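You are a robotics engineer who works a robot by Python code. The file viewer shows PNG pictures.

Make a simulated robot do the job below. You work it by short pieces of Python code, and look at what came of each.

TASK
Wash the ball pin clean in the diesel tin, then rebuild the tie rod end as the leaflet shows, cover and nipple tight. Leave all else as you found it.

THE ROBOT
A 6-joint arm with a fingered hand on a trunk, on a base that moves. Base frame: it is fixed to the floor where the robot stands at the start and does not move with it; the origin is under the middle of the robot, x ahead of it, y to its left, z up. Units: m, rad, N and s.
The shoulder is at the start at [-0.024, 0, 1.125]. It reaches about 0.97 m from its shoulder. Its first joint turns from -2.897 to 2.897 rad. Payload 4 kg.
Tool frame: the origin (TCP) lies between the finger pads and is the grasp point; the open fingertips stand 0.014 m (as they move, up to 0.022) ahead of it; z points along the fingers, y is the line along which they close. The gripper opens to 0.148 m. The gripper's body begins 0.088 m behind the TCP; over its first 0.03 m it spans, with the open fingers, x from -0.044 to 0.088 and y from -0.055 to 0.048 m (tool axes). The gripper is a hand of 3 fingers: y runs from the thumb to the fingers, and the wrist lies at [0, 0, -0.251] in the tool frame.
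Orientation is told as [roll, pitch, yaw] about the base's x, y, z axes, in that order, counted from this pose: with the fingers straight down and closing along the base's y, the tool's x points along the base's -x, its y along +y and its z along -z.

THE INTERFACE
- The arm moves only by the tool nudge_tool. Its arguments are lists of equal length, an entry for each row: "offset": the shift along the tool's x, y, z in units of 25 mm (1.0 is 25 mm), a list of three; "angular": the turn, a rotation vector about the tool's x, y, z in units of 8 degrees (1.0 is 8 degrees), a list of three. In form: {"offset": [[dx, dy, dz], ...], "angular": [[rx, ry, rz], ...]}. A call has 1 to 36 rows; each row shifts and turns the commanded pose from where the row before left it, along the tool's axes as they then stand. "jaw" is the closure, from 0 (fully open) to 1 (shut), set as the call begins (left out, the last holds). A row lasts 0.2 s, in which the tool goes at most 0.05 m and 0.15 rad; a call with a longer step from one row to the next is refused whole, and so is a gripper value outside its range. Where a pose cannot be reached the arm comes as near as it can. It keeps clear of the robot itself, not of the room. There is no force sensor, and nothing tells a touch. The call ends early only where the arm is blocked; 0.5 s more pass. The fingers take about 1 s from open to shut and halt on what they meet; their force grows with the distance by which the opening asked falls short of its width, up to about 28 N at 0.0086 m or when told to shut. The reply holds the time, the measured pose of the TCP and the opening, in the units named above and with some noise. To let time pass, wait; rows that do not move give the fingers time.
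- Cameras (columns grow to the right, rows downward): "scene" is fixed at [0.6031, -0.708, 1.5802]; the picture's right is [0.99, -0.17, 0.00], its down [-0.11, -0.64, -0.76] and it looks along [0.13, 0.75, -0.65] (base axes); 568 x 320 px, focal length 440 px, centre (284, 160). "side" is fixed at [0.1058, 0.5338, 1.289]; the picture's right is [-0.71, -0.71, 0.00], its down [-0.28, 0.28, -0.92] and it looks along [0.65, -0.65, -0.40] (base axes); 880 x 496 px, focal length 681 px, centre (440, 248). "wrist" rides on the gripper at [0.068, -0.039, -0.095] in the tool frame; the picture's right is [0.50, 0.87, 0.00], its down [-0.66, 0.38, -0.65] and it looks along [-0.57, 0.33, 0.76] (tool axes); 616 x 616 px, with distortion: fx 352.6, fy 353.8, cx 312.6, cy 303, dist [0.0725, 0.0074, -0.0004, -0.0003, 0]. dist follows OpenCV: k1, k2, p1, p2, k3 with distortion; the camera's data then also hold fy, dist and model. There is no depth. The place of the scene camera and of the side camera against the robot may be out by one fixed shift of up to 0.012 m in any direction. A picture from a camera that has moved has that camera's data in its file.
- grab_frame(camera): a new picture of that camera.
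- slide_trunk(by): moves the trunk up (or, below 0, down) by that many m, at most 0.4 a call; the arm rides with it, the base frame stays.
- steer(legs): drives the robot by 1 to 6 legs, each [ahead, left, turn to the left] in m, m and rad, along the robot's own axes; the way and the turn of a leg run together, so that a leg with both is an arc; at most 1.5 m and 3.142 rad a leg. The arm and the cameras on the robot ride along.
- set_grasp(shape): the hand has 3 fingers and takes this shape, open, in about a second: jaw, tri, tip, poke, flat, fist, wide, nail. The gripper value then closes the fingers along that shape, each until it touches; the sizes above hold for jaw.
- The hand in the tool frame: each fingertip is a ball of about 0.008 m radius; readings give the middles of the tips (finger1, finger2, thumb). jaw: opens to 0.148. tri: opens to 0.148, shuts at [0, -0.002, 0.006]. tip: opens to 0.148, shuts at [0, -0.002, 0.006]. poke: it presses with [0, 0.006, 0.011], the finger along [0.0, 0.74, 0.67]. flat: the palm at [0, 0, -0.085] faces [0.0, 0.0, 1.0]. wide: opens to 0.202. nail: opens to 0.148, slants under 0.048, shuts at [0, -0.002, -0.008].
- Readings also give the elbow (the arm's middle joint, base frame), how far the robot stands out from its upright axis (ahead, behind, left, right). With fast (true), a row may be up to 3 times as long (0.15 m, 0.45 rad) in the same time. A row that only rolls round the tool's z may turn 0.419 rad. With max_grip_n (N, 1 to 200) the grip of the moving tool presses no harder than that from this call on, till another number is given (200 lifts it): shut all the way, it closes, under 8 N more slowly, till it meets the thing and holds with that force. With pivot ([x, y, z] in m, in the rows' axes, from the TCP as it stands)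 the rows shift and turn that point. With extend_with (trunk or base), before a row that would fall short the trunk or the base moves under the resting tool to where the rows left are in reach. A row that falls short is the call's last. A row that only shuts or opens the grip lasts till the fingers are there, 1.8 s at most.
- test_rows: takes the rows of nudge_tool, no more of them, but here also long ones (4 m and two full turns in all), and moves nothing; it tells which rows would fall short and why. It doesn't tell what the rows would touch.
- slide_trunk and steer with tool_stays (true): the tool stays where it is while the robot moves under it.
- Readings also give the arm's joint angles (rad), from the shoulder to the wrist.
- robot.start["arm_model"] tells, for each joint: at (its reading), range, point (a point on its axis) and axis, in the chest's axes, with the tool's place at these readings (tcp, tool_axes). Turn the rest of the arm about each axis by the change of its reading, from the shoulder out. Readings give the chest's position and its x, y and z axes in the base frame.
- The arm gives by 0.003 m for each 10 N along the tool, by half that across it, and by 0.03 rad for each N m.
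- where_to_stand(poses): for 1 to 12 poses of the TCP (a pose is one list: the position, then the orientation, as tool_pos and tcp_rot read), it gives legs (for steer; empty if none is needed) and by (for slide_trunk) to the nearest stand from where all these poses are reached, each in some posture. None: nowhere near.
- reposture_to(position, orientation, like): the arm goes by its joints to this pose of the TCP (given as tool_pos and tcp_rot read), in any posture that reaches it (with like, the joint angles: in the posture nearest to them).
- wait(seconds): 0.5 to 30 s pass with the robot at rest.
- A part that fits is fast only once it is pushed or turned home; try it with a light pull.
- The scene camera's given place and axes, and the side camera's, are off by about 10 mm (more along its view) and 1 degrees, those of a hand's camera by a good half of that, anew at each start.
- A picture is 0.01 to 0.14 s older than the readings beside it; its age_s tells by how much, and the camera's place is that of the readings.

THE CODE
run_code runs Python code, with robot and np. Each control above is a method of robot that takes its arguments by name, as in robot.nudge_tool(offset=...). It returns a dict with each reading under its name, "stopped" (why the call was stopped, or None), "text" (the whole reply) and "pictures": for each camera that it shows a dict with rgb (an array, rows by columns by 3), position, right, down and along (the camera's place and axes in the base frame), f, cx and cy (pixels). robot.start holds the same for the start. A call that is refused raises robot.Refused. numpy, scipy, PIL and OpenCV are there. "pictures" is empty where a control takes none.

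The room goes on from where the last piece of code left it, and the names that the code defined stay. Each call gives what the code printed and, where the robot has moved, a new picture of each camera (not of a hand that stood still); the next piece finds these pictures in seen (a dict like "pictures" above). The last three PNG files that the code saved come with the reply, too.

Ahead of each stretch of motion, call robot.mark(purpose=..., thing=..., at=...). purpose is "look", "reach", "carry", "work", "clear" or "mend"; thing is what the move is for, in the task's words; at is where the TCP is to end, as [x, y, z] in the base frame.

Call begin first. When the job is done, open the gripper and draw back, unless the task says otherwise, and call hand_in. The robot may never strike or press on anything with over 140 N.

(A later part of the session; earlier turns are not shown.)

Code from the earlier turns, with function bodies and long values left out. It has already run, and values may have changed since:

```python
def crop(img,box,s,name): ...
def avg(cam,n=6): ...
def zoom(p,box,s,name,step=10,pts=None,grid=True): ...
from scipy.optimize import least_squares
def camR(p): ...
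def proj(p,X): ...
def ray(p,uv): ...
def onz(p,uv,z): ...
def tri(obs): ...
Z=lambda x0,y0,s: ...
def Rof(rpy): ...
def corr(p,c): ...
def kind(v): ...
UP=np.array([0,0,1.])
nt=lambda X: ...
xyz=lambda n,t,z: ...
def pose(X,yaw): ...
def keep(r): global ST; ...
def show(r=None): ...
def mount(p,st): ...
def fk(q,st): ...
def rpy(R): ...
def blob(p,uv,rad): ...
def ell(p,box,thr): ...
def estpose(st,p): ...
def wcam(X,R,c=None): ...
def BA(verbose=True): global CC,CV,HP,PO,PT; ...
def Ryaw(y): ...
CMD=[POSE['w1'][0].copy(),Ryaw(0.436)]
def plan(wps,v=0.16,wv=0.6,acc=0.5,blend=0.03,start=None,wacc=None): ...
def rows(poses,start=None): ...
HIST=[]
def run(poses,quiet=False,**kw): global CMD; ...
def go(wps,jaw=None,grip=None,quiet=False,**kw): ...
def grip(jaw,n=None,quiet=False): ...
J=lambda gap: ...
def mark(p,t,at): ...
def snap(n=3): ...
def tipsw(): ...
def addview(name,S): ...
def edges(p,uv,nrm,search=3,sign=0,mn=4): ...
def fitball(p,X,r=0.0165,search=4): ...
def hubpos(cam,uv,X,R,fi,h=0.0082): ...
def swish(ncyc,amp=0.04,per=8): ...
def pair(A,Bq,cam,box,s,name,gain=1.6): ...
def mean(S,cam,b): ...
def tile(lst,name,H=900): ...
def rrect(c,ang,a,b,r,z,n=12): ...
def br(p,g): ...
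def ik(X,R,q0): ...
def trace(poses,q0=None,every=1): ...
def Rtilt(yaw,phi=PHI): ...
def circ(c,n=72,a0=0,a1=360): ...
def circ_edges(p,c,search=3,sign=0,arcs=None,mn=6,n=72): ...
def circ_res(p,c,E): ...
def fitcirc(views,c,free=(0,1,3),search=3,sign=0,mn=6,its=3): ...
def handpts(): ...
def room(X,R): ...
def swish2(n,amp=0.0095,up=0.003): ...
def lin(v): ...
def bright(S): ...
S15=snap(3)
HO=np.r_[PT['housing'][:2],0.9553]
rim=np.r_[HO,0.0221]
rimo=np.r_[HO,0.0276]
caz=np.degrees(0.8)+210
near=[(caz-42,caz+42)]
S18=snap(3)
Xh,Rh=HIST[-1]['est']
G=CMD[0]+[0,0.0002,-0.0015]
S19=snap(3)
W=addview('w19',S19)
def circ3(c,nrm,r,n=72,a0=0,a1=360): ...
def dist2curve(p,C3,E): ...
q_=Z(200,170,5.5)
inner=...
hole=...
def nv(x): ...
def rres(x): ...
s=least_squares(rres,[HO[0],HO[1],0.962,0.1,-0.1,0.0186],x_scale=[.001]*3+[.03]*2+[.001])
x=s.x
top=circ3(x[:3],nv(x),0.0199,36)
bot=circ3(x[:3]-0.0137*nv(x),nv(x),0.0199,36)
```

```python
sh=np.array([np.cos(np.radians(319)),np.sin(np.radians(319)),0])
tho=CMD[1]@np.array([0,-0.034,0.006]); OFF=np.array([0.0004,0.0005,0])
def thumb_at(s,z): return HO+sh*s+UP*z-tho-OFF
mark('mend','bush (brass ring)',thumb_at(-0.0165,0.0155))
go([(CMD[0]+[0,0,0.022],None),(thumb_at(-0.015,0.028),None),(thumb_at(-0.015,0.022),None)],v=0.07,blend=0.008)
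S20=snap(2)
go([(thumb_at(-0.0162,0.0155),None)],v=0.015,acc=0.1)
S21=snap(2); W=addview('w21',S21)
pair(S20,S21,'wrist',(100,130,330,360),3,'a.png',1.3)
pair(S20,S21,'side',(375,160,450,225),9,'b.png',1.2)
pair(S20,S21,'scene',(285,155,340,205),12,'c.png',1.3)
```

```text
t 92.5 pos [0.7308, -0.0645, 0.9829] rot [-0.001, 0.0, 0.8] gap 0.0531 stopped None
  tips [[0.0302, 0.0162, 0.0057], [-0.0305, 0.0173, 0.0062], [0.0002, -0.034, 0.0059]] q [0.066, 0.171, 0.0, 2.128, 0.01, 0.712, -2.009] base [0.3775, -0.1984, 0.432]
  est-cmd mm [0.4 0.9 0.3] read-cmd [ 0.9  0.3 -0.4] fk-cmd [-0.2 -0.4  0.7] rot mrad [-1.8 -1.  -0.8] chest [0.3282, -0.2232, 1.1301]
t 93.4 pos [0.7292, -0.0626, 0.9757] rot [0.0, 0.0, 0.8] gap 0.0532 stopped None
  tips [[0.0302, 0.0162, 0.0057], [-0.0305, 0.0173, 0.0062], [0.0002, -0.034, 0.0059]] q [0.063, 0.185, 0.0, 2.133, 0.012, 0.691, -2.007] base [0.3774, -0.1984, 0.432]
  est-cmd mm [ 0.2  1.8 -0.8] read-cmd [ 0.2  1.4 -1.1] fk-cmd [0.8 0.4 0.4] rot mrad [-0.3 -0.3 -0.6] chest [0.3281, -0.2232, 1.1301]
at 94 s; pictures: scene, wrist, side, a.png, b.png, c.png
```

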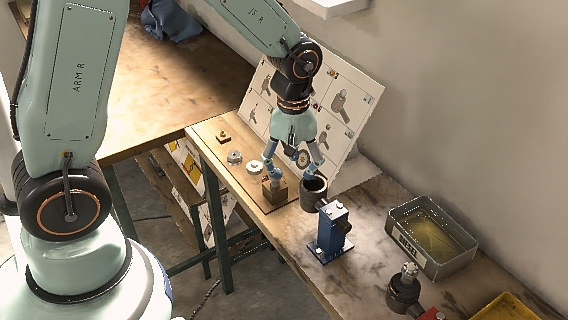

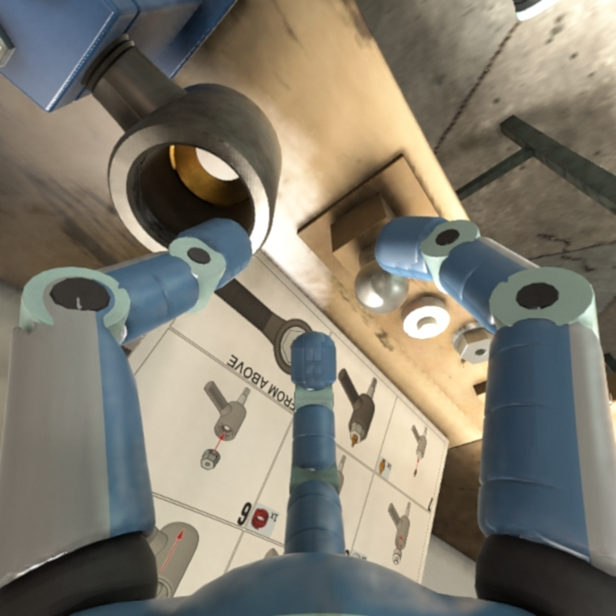

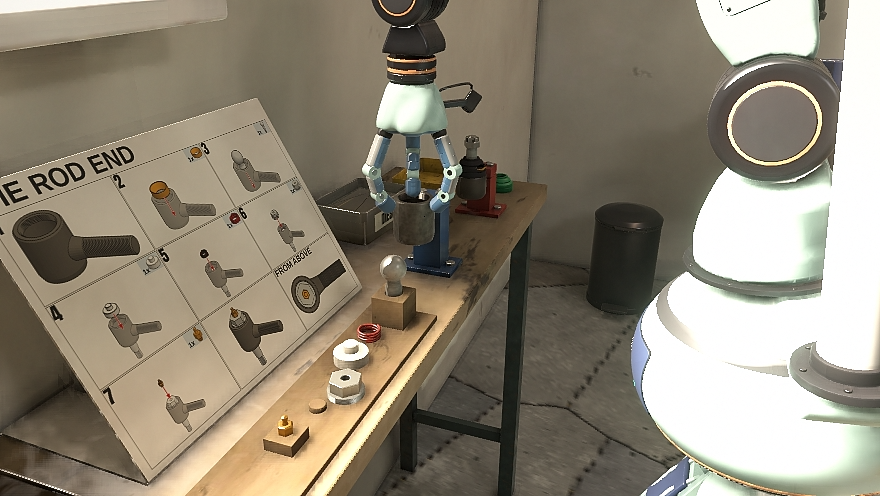

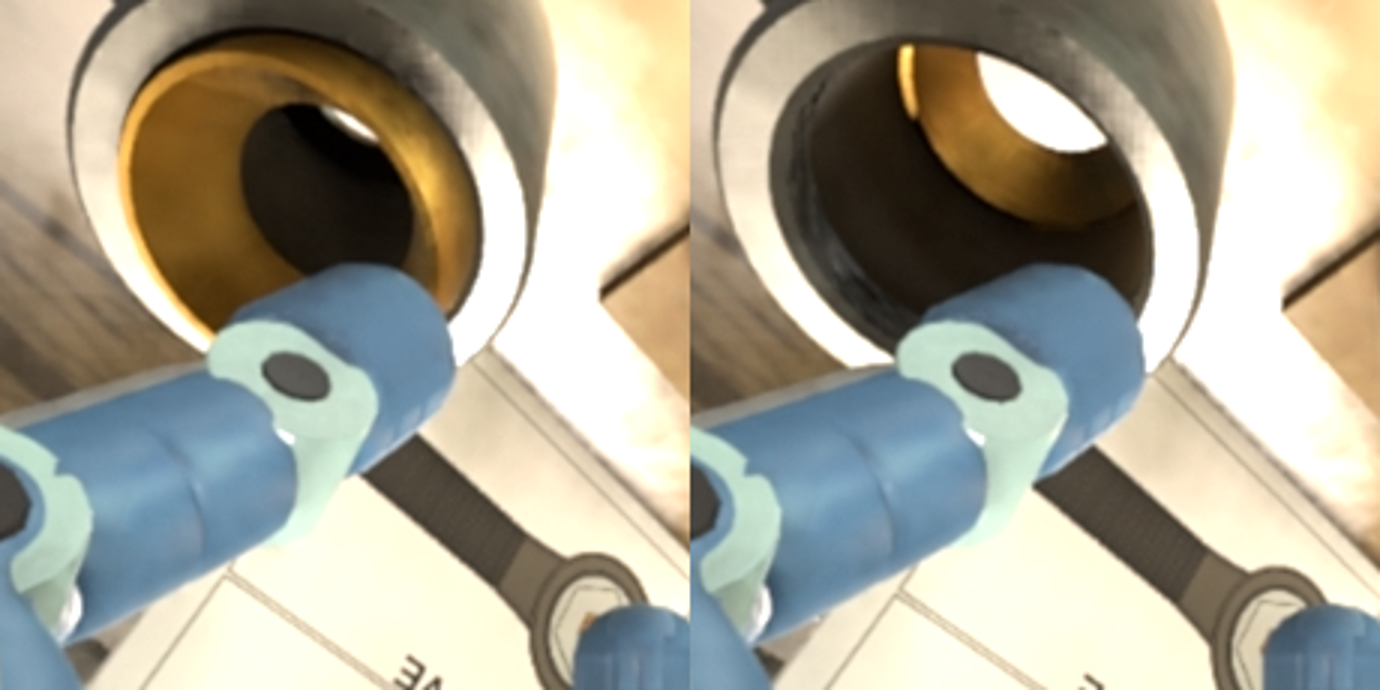

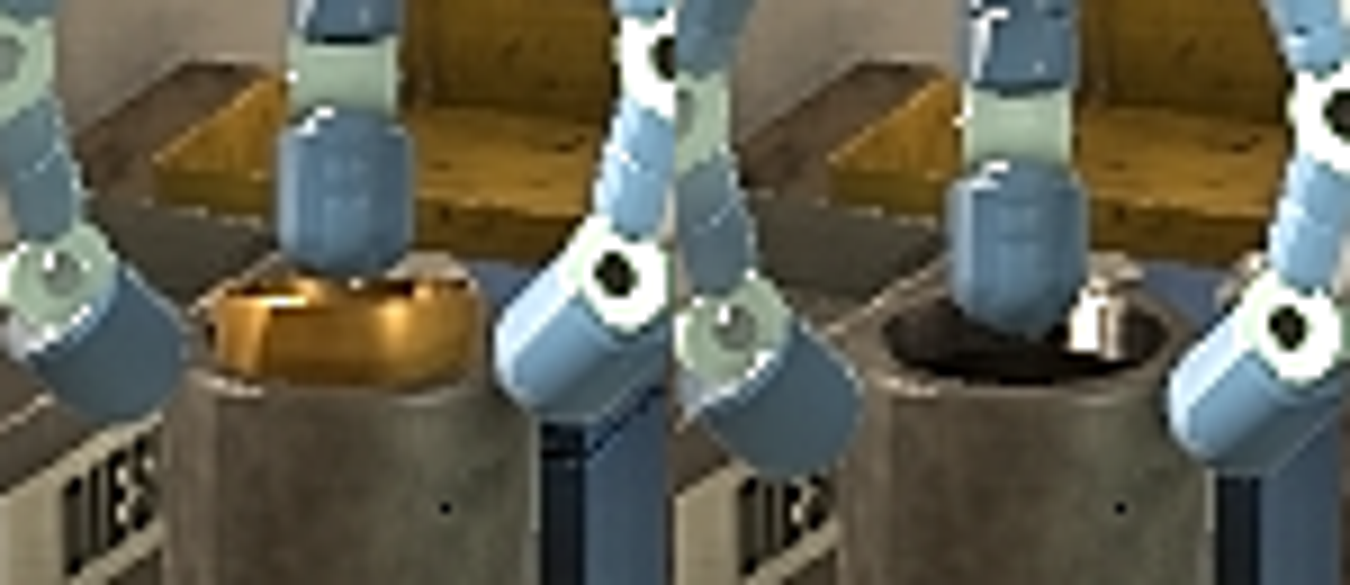

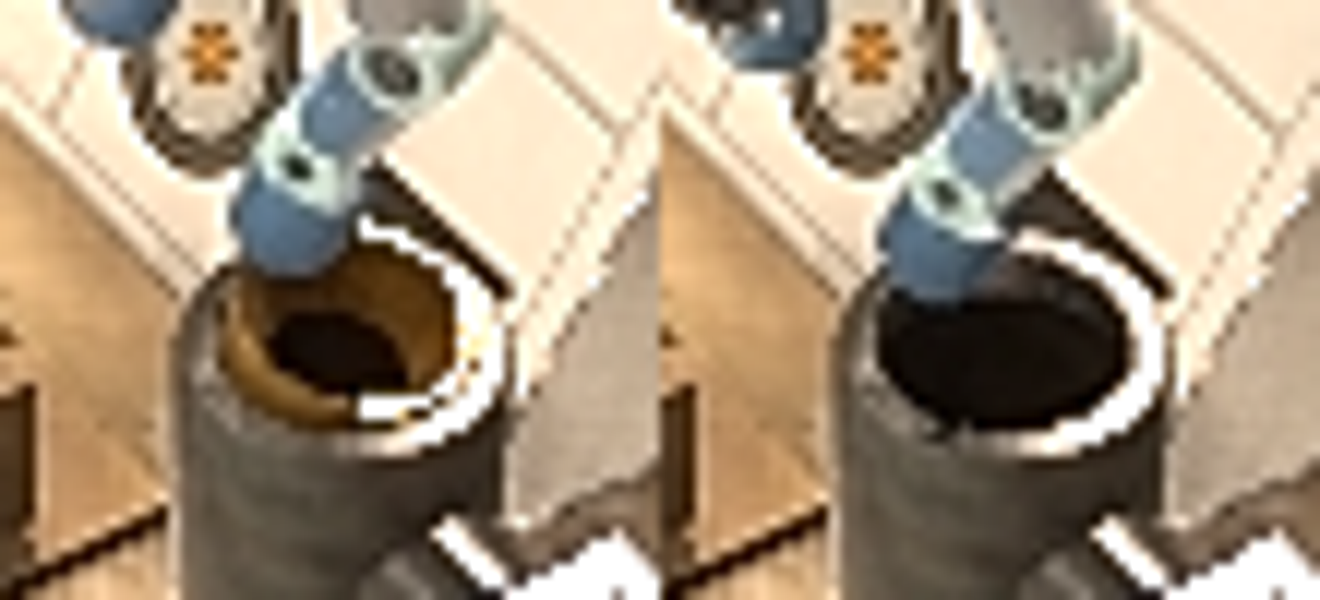

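```python
rim2,n_,e=fitcirc([(W,[(130,400)])],rim,free=(0,1,3),search=4,sign=1); print(rim2,n_,e)
pts=[circ(np.r_[rim2[:2],z,0.0202],48) for z in(0.9145,)]+[circ(np.r_[rim2[:2],0.9145-0.0137,0.0124],48)]
zoom(br(W,1.8),(110,120,290,260),7.5,'a.png',20,pts=proj(W,np.vstack(pts))-.5)
```

```text
[ 0.765  -0.0981  0.9553  0.0222] 50 0.1
at 94 s; pictures: a.png
```

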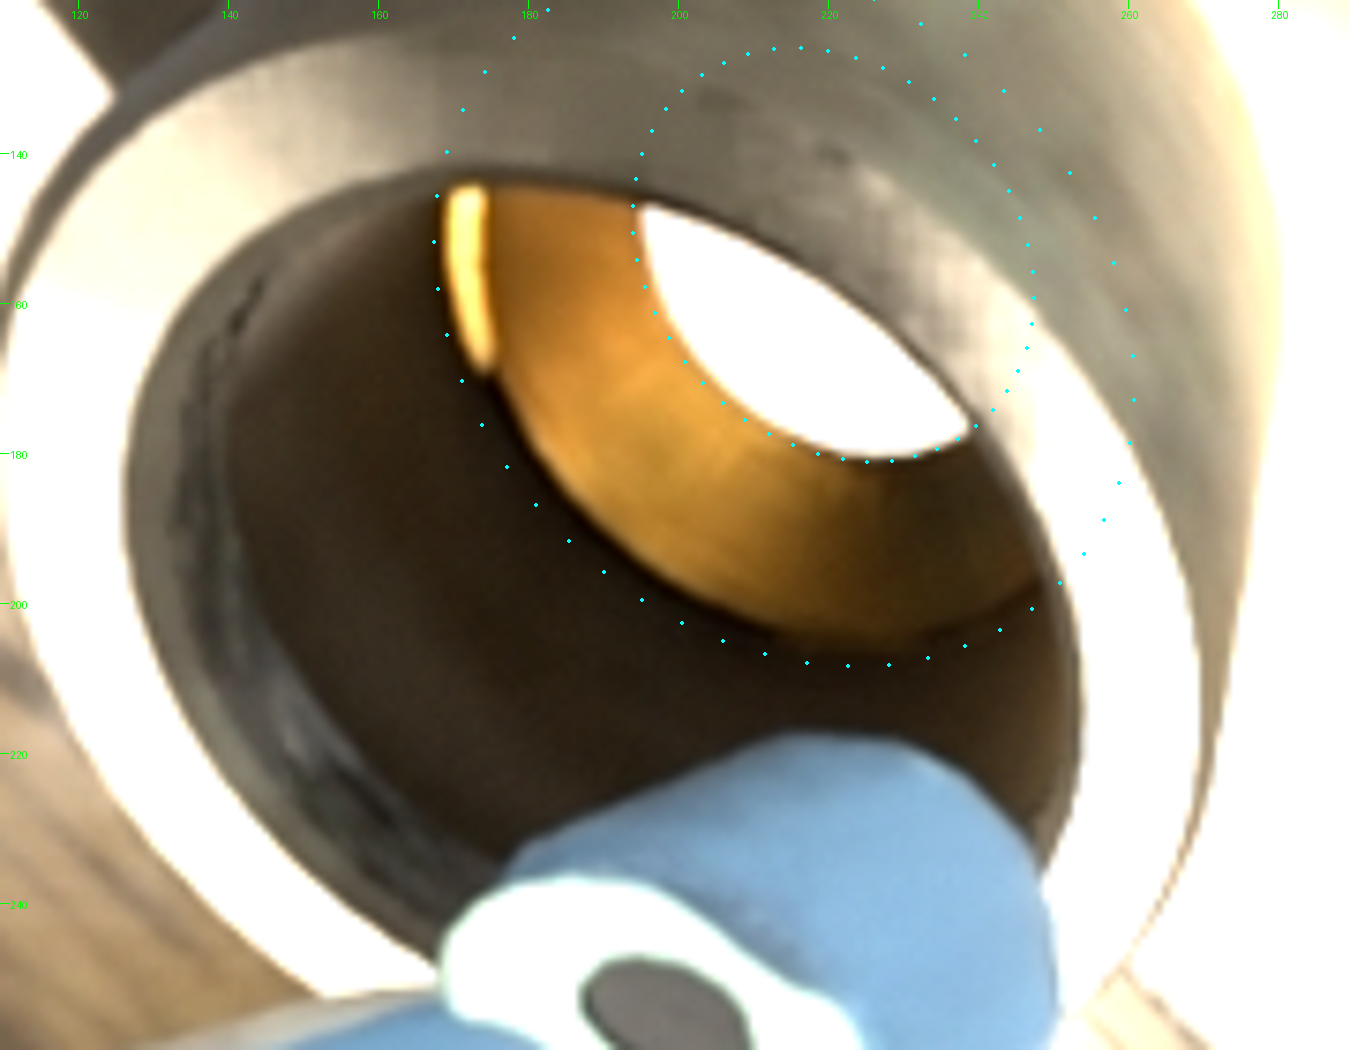

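```python
SDn=dict(CV['side'],rgb=S15['side']['rgb']); SCn=dict(CV['scene'],rgb=S15['scene']['rgb'])
Bn,e=tri([(p,fitball(p,PT['ball'],search=2)[0]) for p in(SDn,SCn,CV['w14'])]); print(Bn,e)
G=np.array([0.6999,0.0006,0.9022+0.0038])-np.array([0.0004,0.0007,0])
mark('reach','ball pin',G)
go([(CMD[0]+[-0.004,0.008,0.008],None),(G+[0,0,0.06],None),(G,None)],v=0.12,acc=0.3,blend=[0.008,0.03])
grip(1,18)
S22=snap(2); W=addview('w22',S22)
zoom(W,(200,170,430,370),5,'a.png',20)
```

```text
[ 0.7006 -0.0008  0.9016] [array([0.2, 0.3]), array([ 0.2, -0.4]), array([ 1.5, -1.3])]
t 95.7 pos [0.7, -0.0004, 0.9061] rot [0.0, 0.0, 0.8] gap 0.0532 stopped None
  tips [[0.0302, 0.0162, 0.0057], [-0.0305, 0.0173, 0.0062], [0.0002, -0.034, 0.0059]] q [-0.113, 0.342, 0.0, 2.164, -0.031, 0.504, -1.798] base [0.3774, -0.1984, 0.432]
  est-cmd mm [1.2 0.3 0.1] read-cmd [ 0.5 -0.3  0.1] fk-cmd [ 1.4 -0.5  0.9] rot mrad [-0.3  0.5  0.8] chest [0.328, -0.2233, 1.1301]
t 97.9 pos [0.7022, 0.001, 0.9058] rot [0.0, 0.0, 0.8] gap 0.0308 stopped None
  tips [[0.0191, 0.0111, 0.0051], [-0.0175, 0.0106, 0.0053], [0.0, -0.0236, 0.0056]] q [-0.113, 0.344, 0.0, 2.162, -0.031, 0.504, -1.796] base [0.3775, -0.1984, 0.432]
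  est-cmd mm [2.3 1.5 0.3] read-cmd [ 2.7  1.1 -0.2] fk-cmd [ 2.2 -0.2  0.4] rot mrad [-0.9 -0.2 -0.1] chest [0.3282, -0.2232, 1.1301]
at 98 s; pictures: scene, wrist, side, a.png
```

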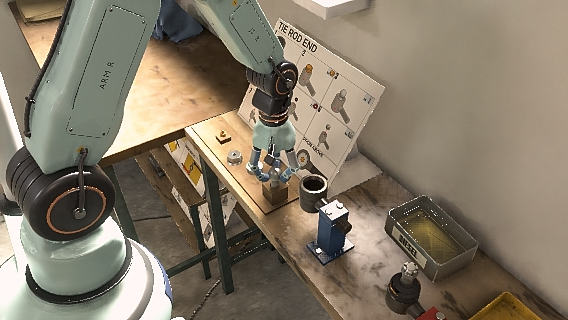

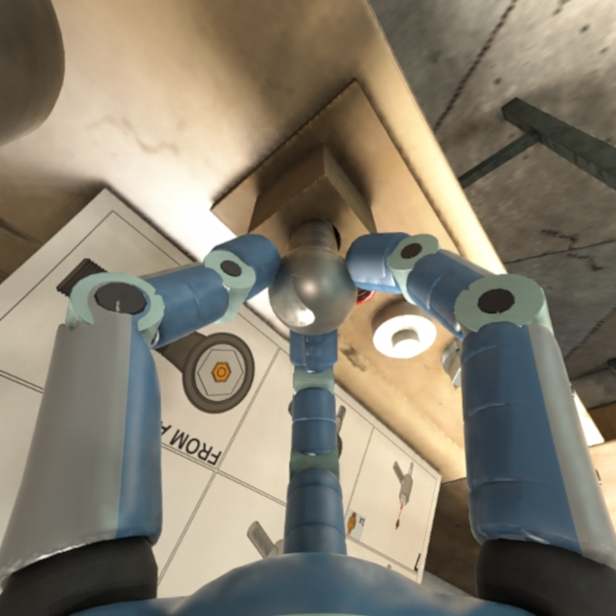

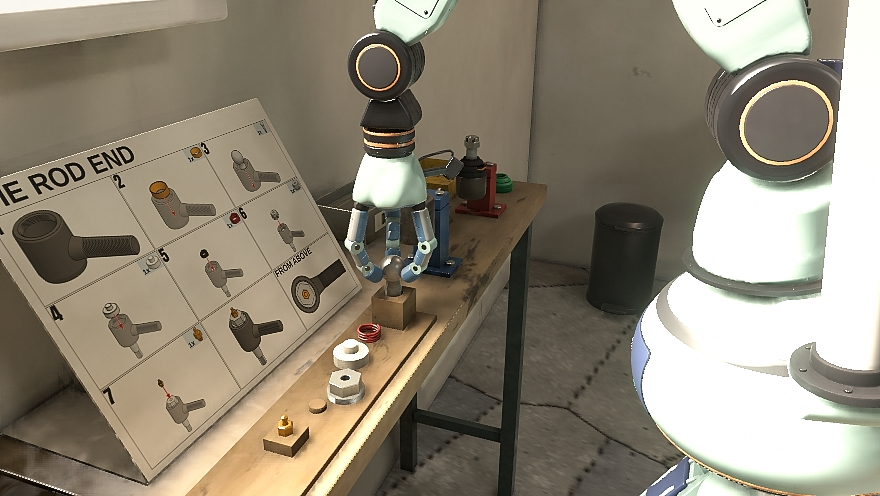

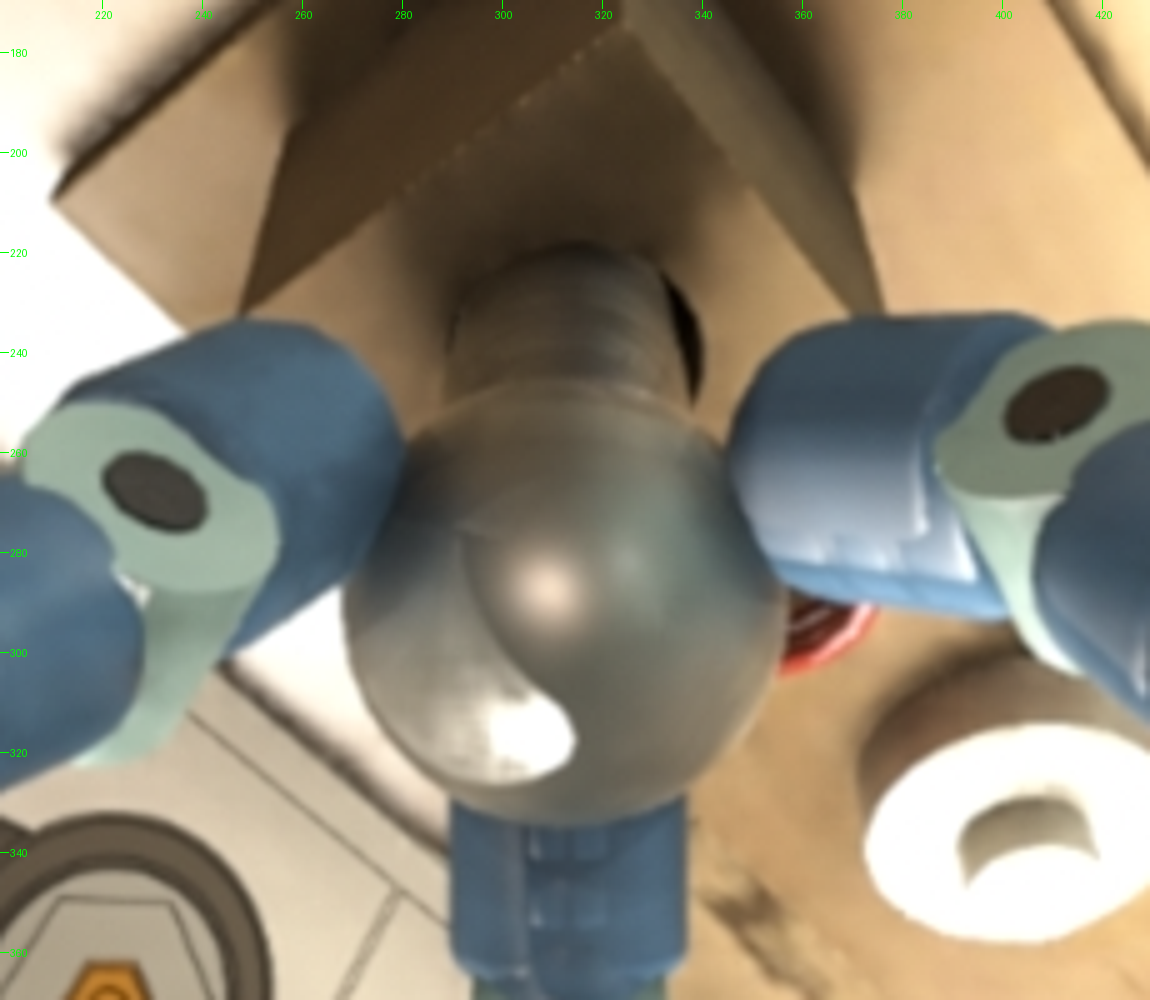

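```python
HO=np.array([0.7658,-0.0981,0.9553]); OFF=np.array([0.0004,0.0006,-0.0005])
Hv=HO+[0,0,0.088]-OFF
mark('carry','ball pin',HO+[0,0,0.016])
X0=CMD[0].copy()
go([(X0+[0.001,0,0.135],None),(Hv+[0,0,0.012],None),(Hv,None)],v=0.13,acc=0.3,blend=[0.04,0.012])
S23=snap(3); W=addview('w23',S23)
Xh,Rh=HIST[-1]['est']
zoom(br(W,1.3),(220,110,410,350),5,'a.png',20,pts=proj(W,np.vstack([circ(np.r_[HO,0.0221],36),circ(np.r_[Xh[:2],Xh[2]-0.078,0.0077],18)]))-.5)
zoom(S23['side'],(370,115,460,225),10,'b.png')
zoom(S23['scene'],(280,125,350,205),12,'c.png')
```

```text
t 100.6 pos [0.7662, -0.098, 1.0446] rot [0.002, 0.001, 0.799] gap 0.0308 stopped None
  tips [[0.0191, 0.0111, 0.0051], [-0.0175, 0.0106, 0.0053], [0.0, -0.0236, 0.0056]] q [0.18, 0.122, 0.0, 1.983, 0.031, 0.906, -2.133] base [0.3774, -0.1984, 0.432]
  est-cmd mm [0.4 0.7 0.7] read-cmd [0.8 0.7 0.8] fk-cmd [0.6 0.1 1.3] rot mrad [ 0.1  1.2 -0.7] chest [0.3281, -0.2232, 1.1301]
at 101 s; pictures: scene, wrist, side, a.png, b.png, c.png
```

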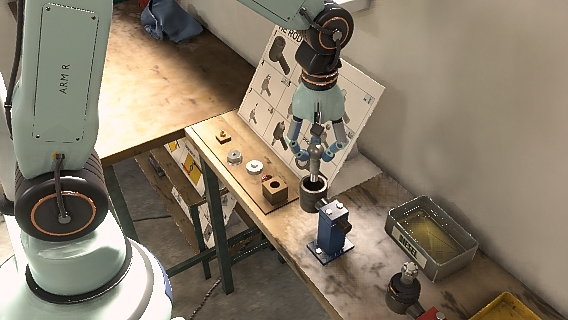

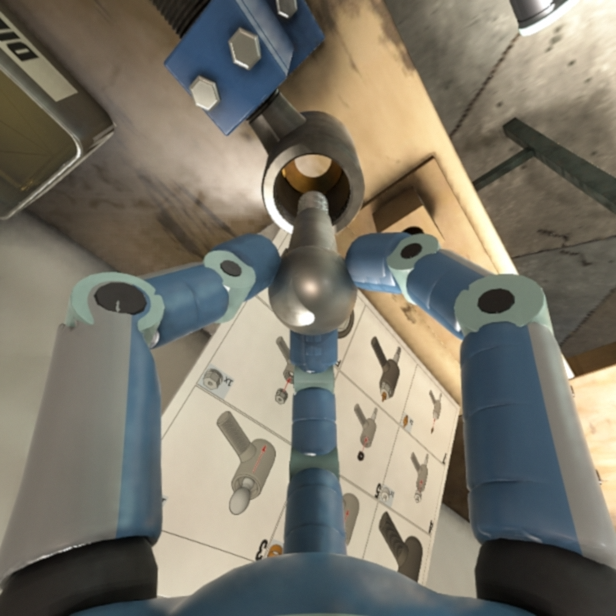

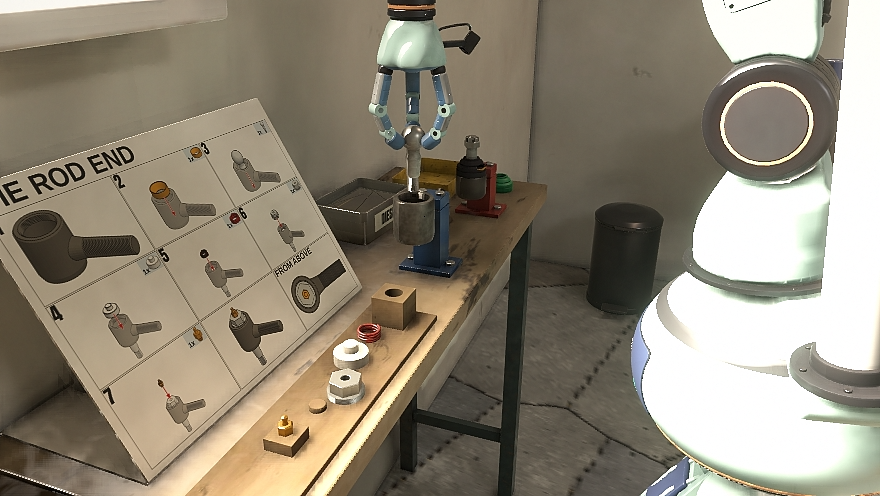

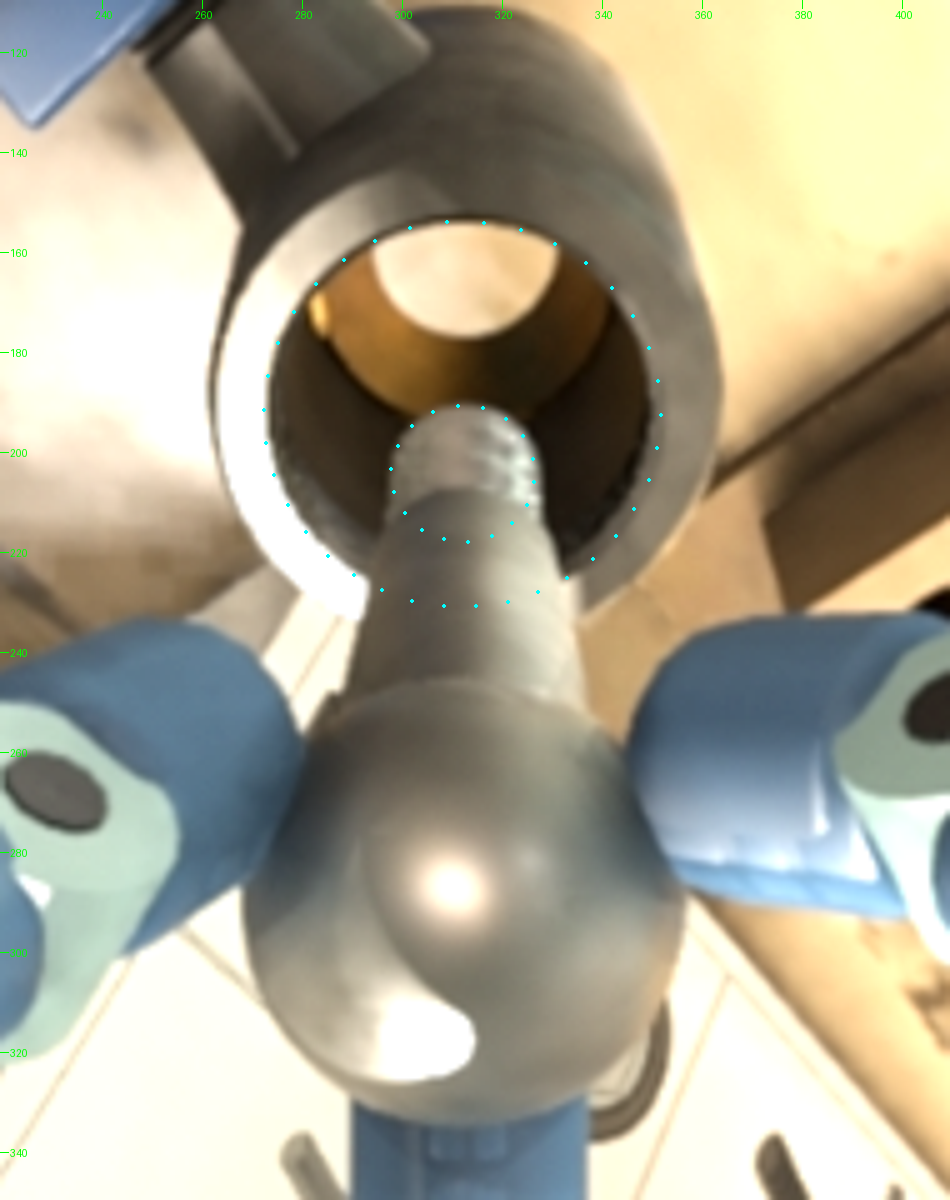

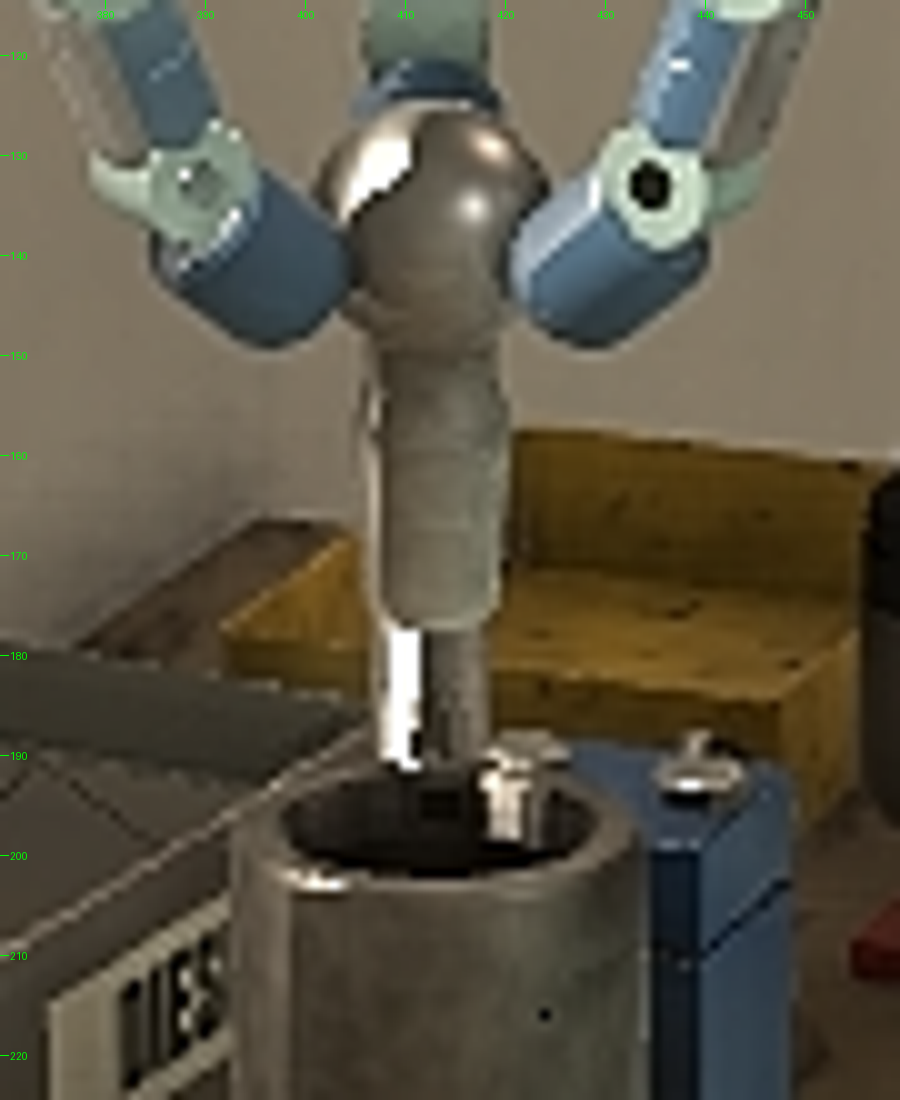

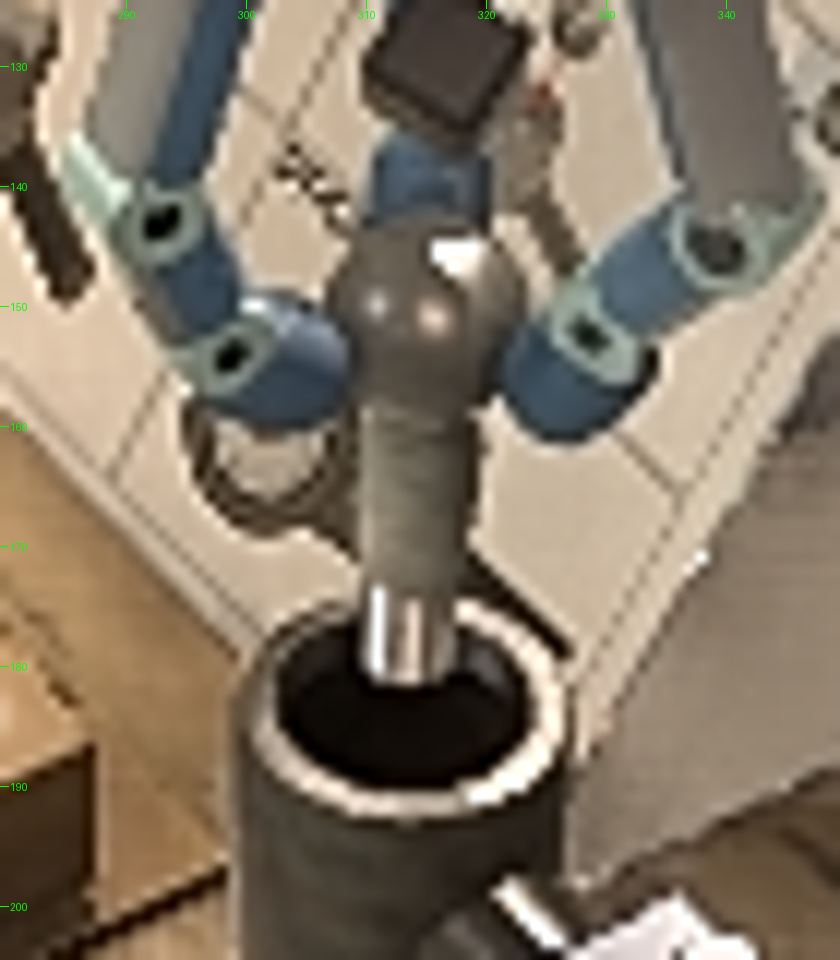

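```python
G=np.r_[CMD[0][:2]+[-0.0004,-0.0005],0.9718]
mark('carry','ball pin',G)
go([(G,None)],v=0.06,acc=0.2)
S24=snap(2)
pair(S23,S24,'side',(380,160,450,275),9,'b.png',1.2)
zoom(S24['wrist'],(200,170,430,370),5,'a.png',20)
```

```text
t 102.5 pos [0.7661, -0.0984, 0.9725] rot [0.0, 0.001, 0.799] gap 0.0308 stopped None
  tips [[0.0191, 0.0111, 0.0051], [-0.0175, 0.0106, 0.0053], [0.0, -0.0236, 0.0056]] q [0.176, 0.241, 0.0, 2.059, 0.037, 0.712, -2.138] base [0.3774, -0.1984, 0.432]
  est-cmd mm [0.3 1.4 0.8] read-cmd [1.1 0.8 0.7] fk-cmd [0.7 0.4 1.5] rot mrad [-0.9  0.5 -0.7] chest [0.3282, -0.2233, 1.1301]
at 103 s; pictures: scene, wrist, side, b.png, a.png
```

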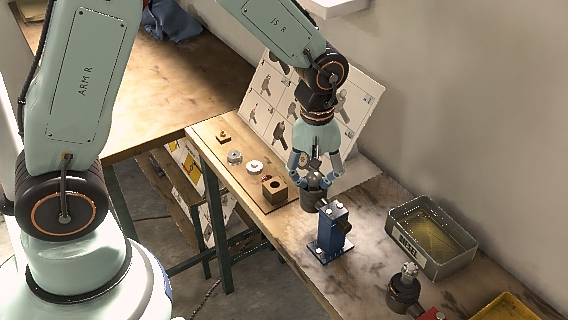

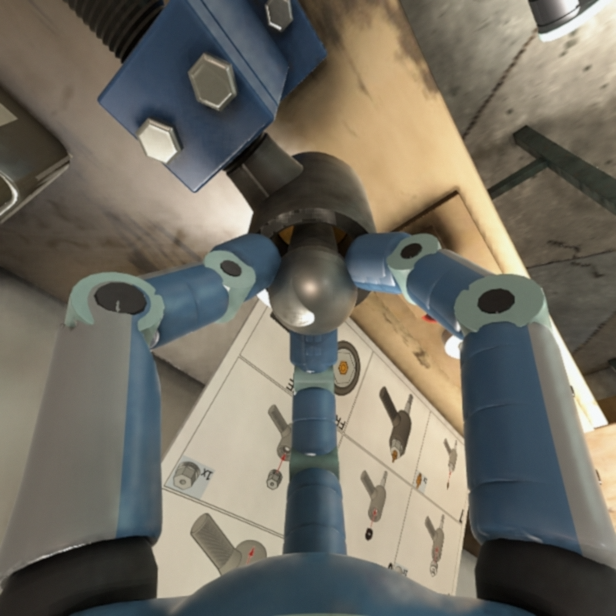

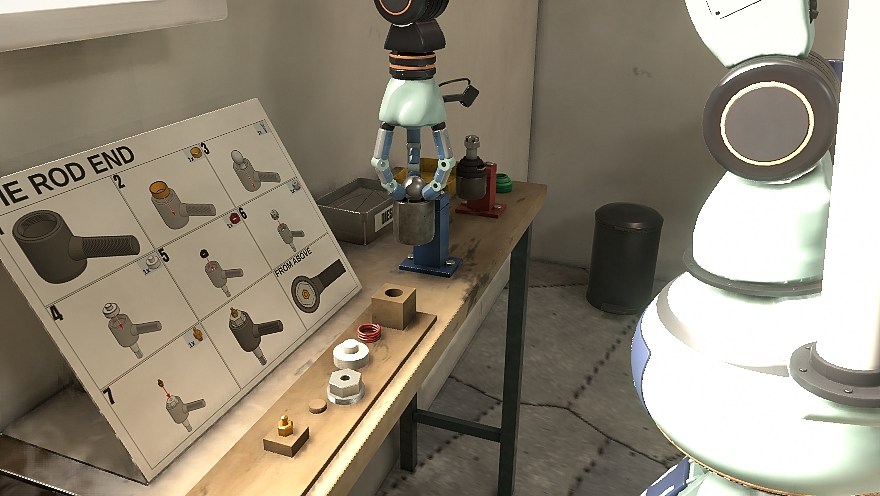

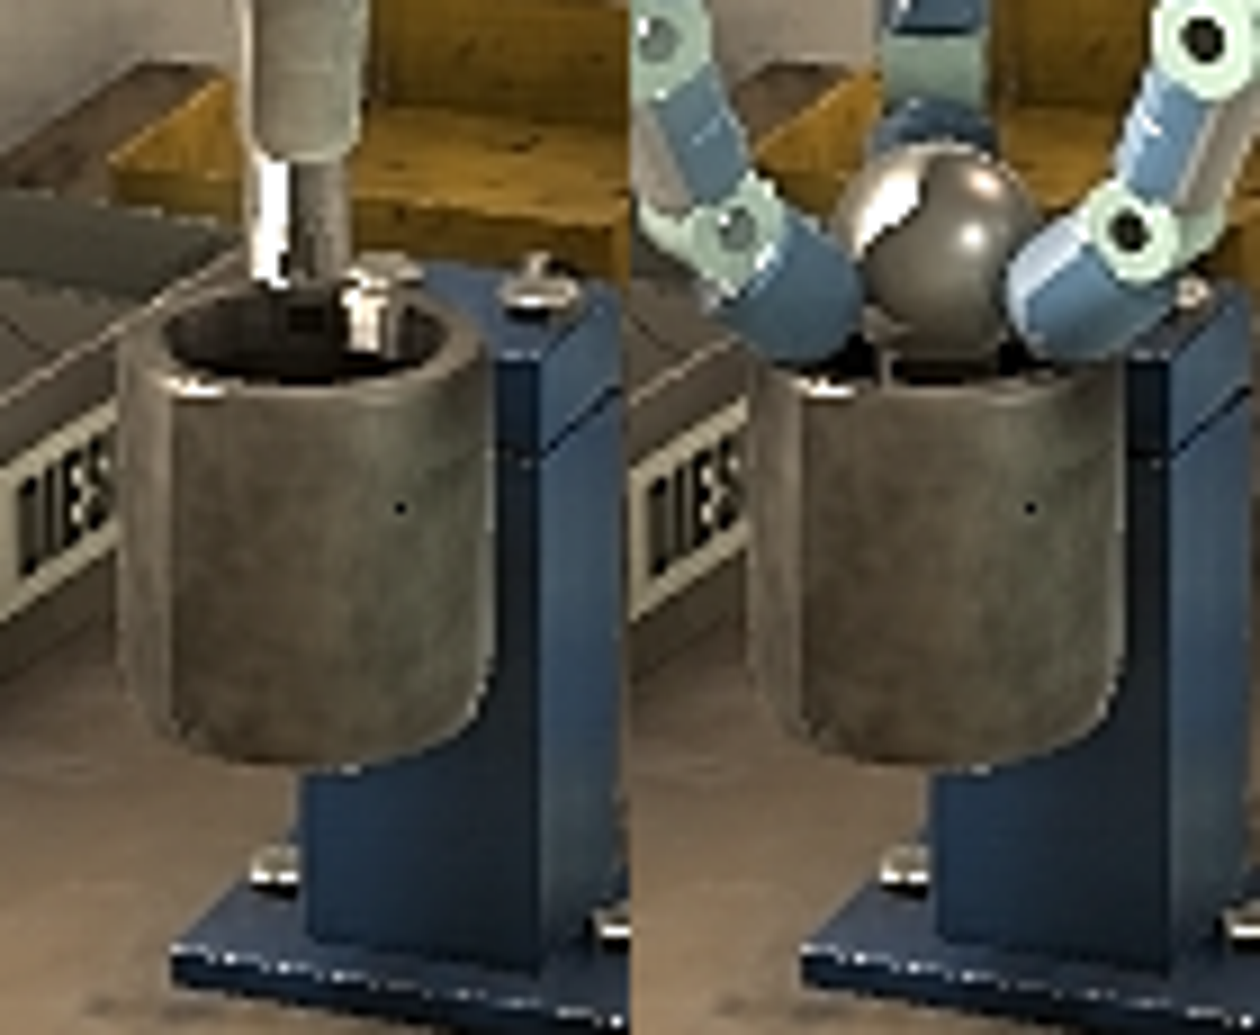

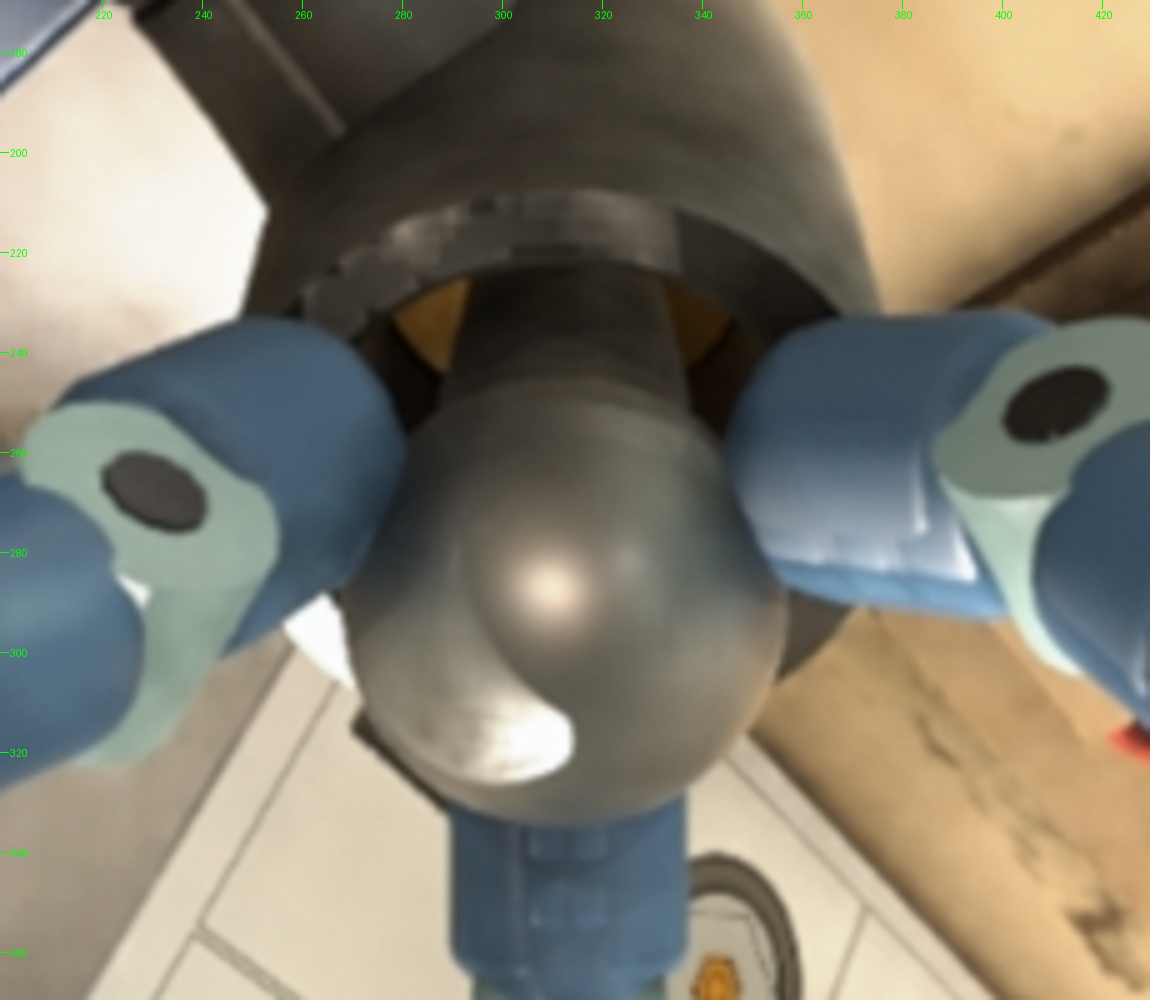

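```python
mark('clear','ball pin',CMD[0])
grip(J(0.054),200)
S25=snap(3); W=addview('w25',S25)
zoom(br(S25['side'],1.2),(370,160,460,300),8,'b.png',pts=proj(CV['side'],np.array([[HO[0],HO[1],0.913-0.074]]))-.5)
zoom(br(W,1.5),(200,170,430,370),5,'a.png',20)
```

```text
t 103.7 pos [0.7663, -0.0983, 0.9726] rot [0.0, 0.001, 0.799] gap 0.0537 stopped None
  tips [[0.0297, 0.0167, 0.006], [-0.0295, 0.0175, 0.0058], [-0.0004, -0.0342, 0.006]] q [0.176, 0.241, 0.0, 2.059, 0.035, 0.712, -2.138] base [0.3775, -0.1984, 0.432]
  est-cmd mm [0.5 1.5 0.9] read-cmd [1.3 0.9 0.8] fk-cmd [0.6 0.1 1.6] rot mrad [-0.9 -0.  -0.8] chest [0.328, -0.2233, 1.1301]
at 104 s; pictures: scene, wrist, side, b.png, a.png
```

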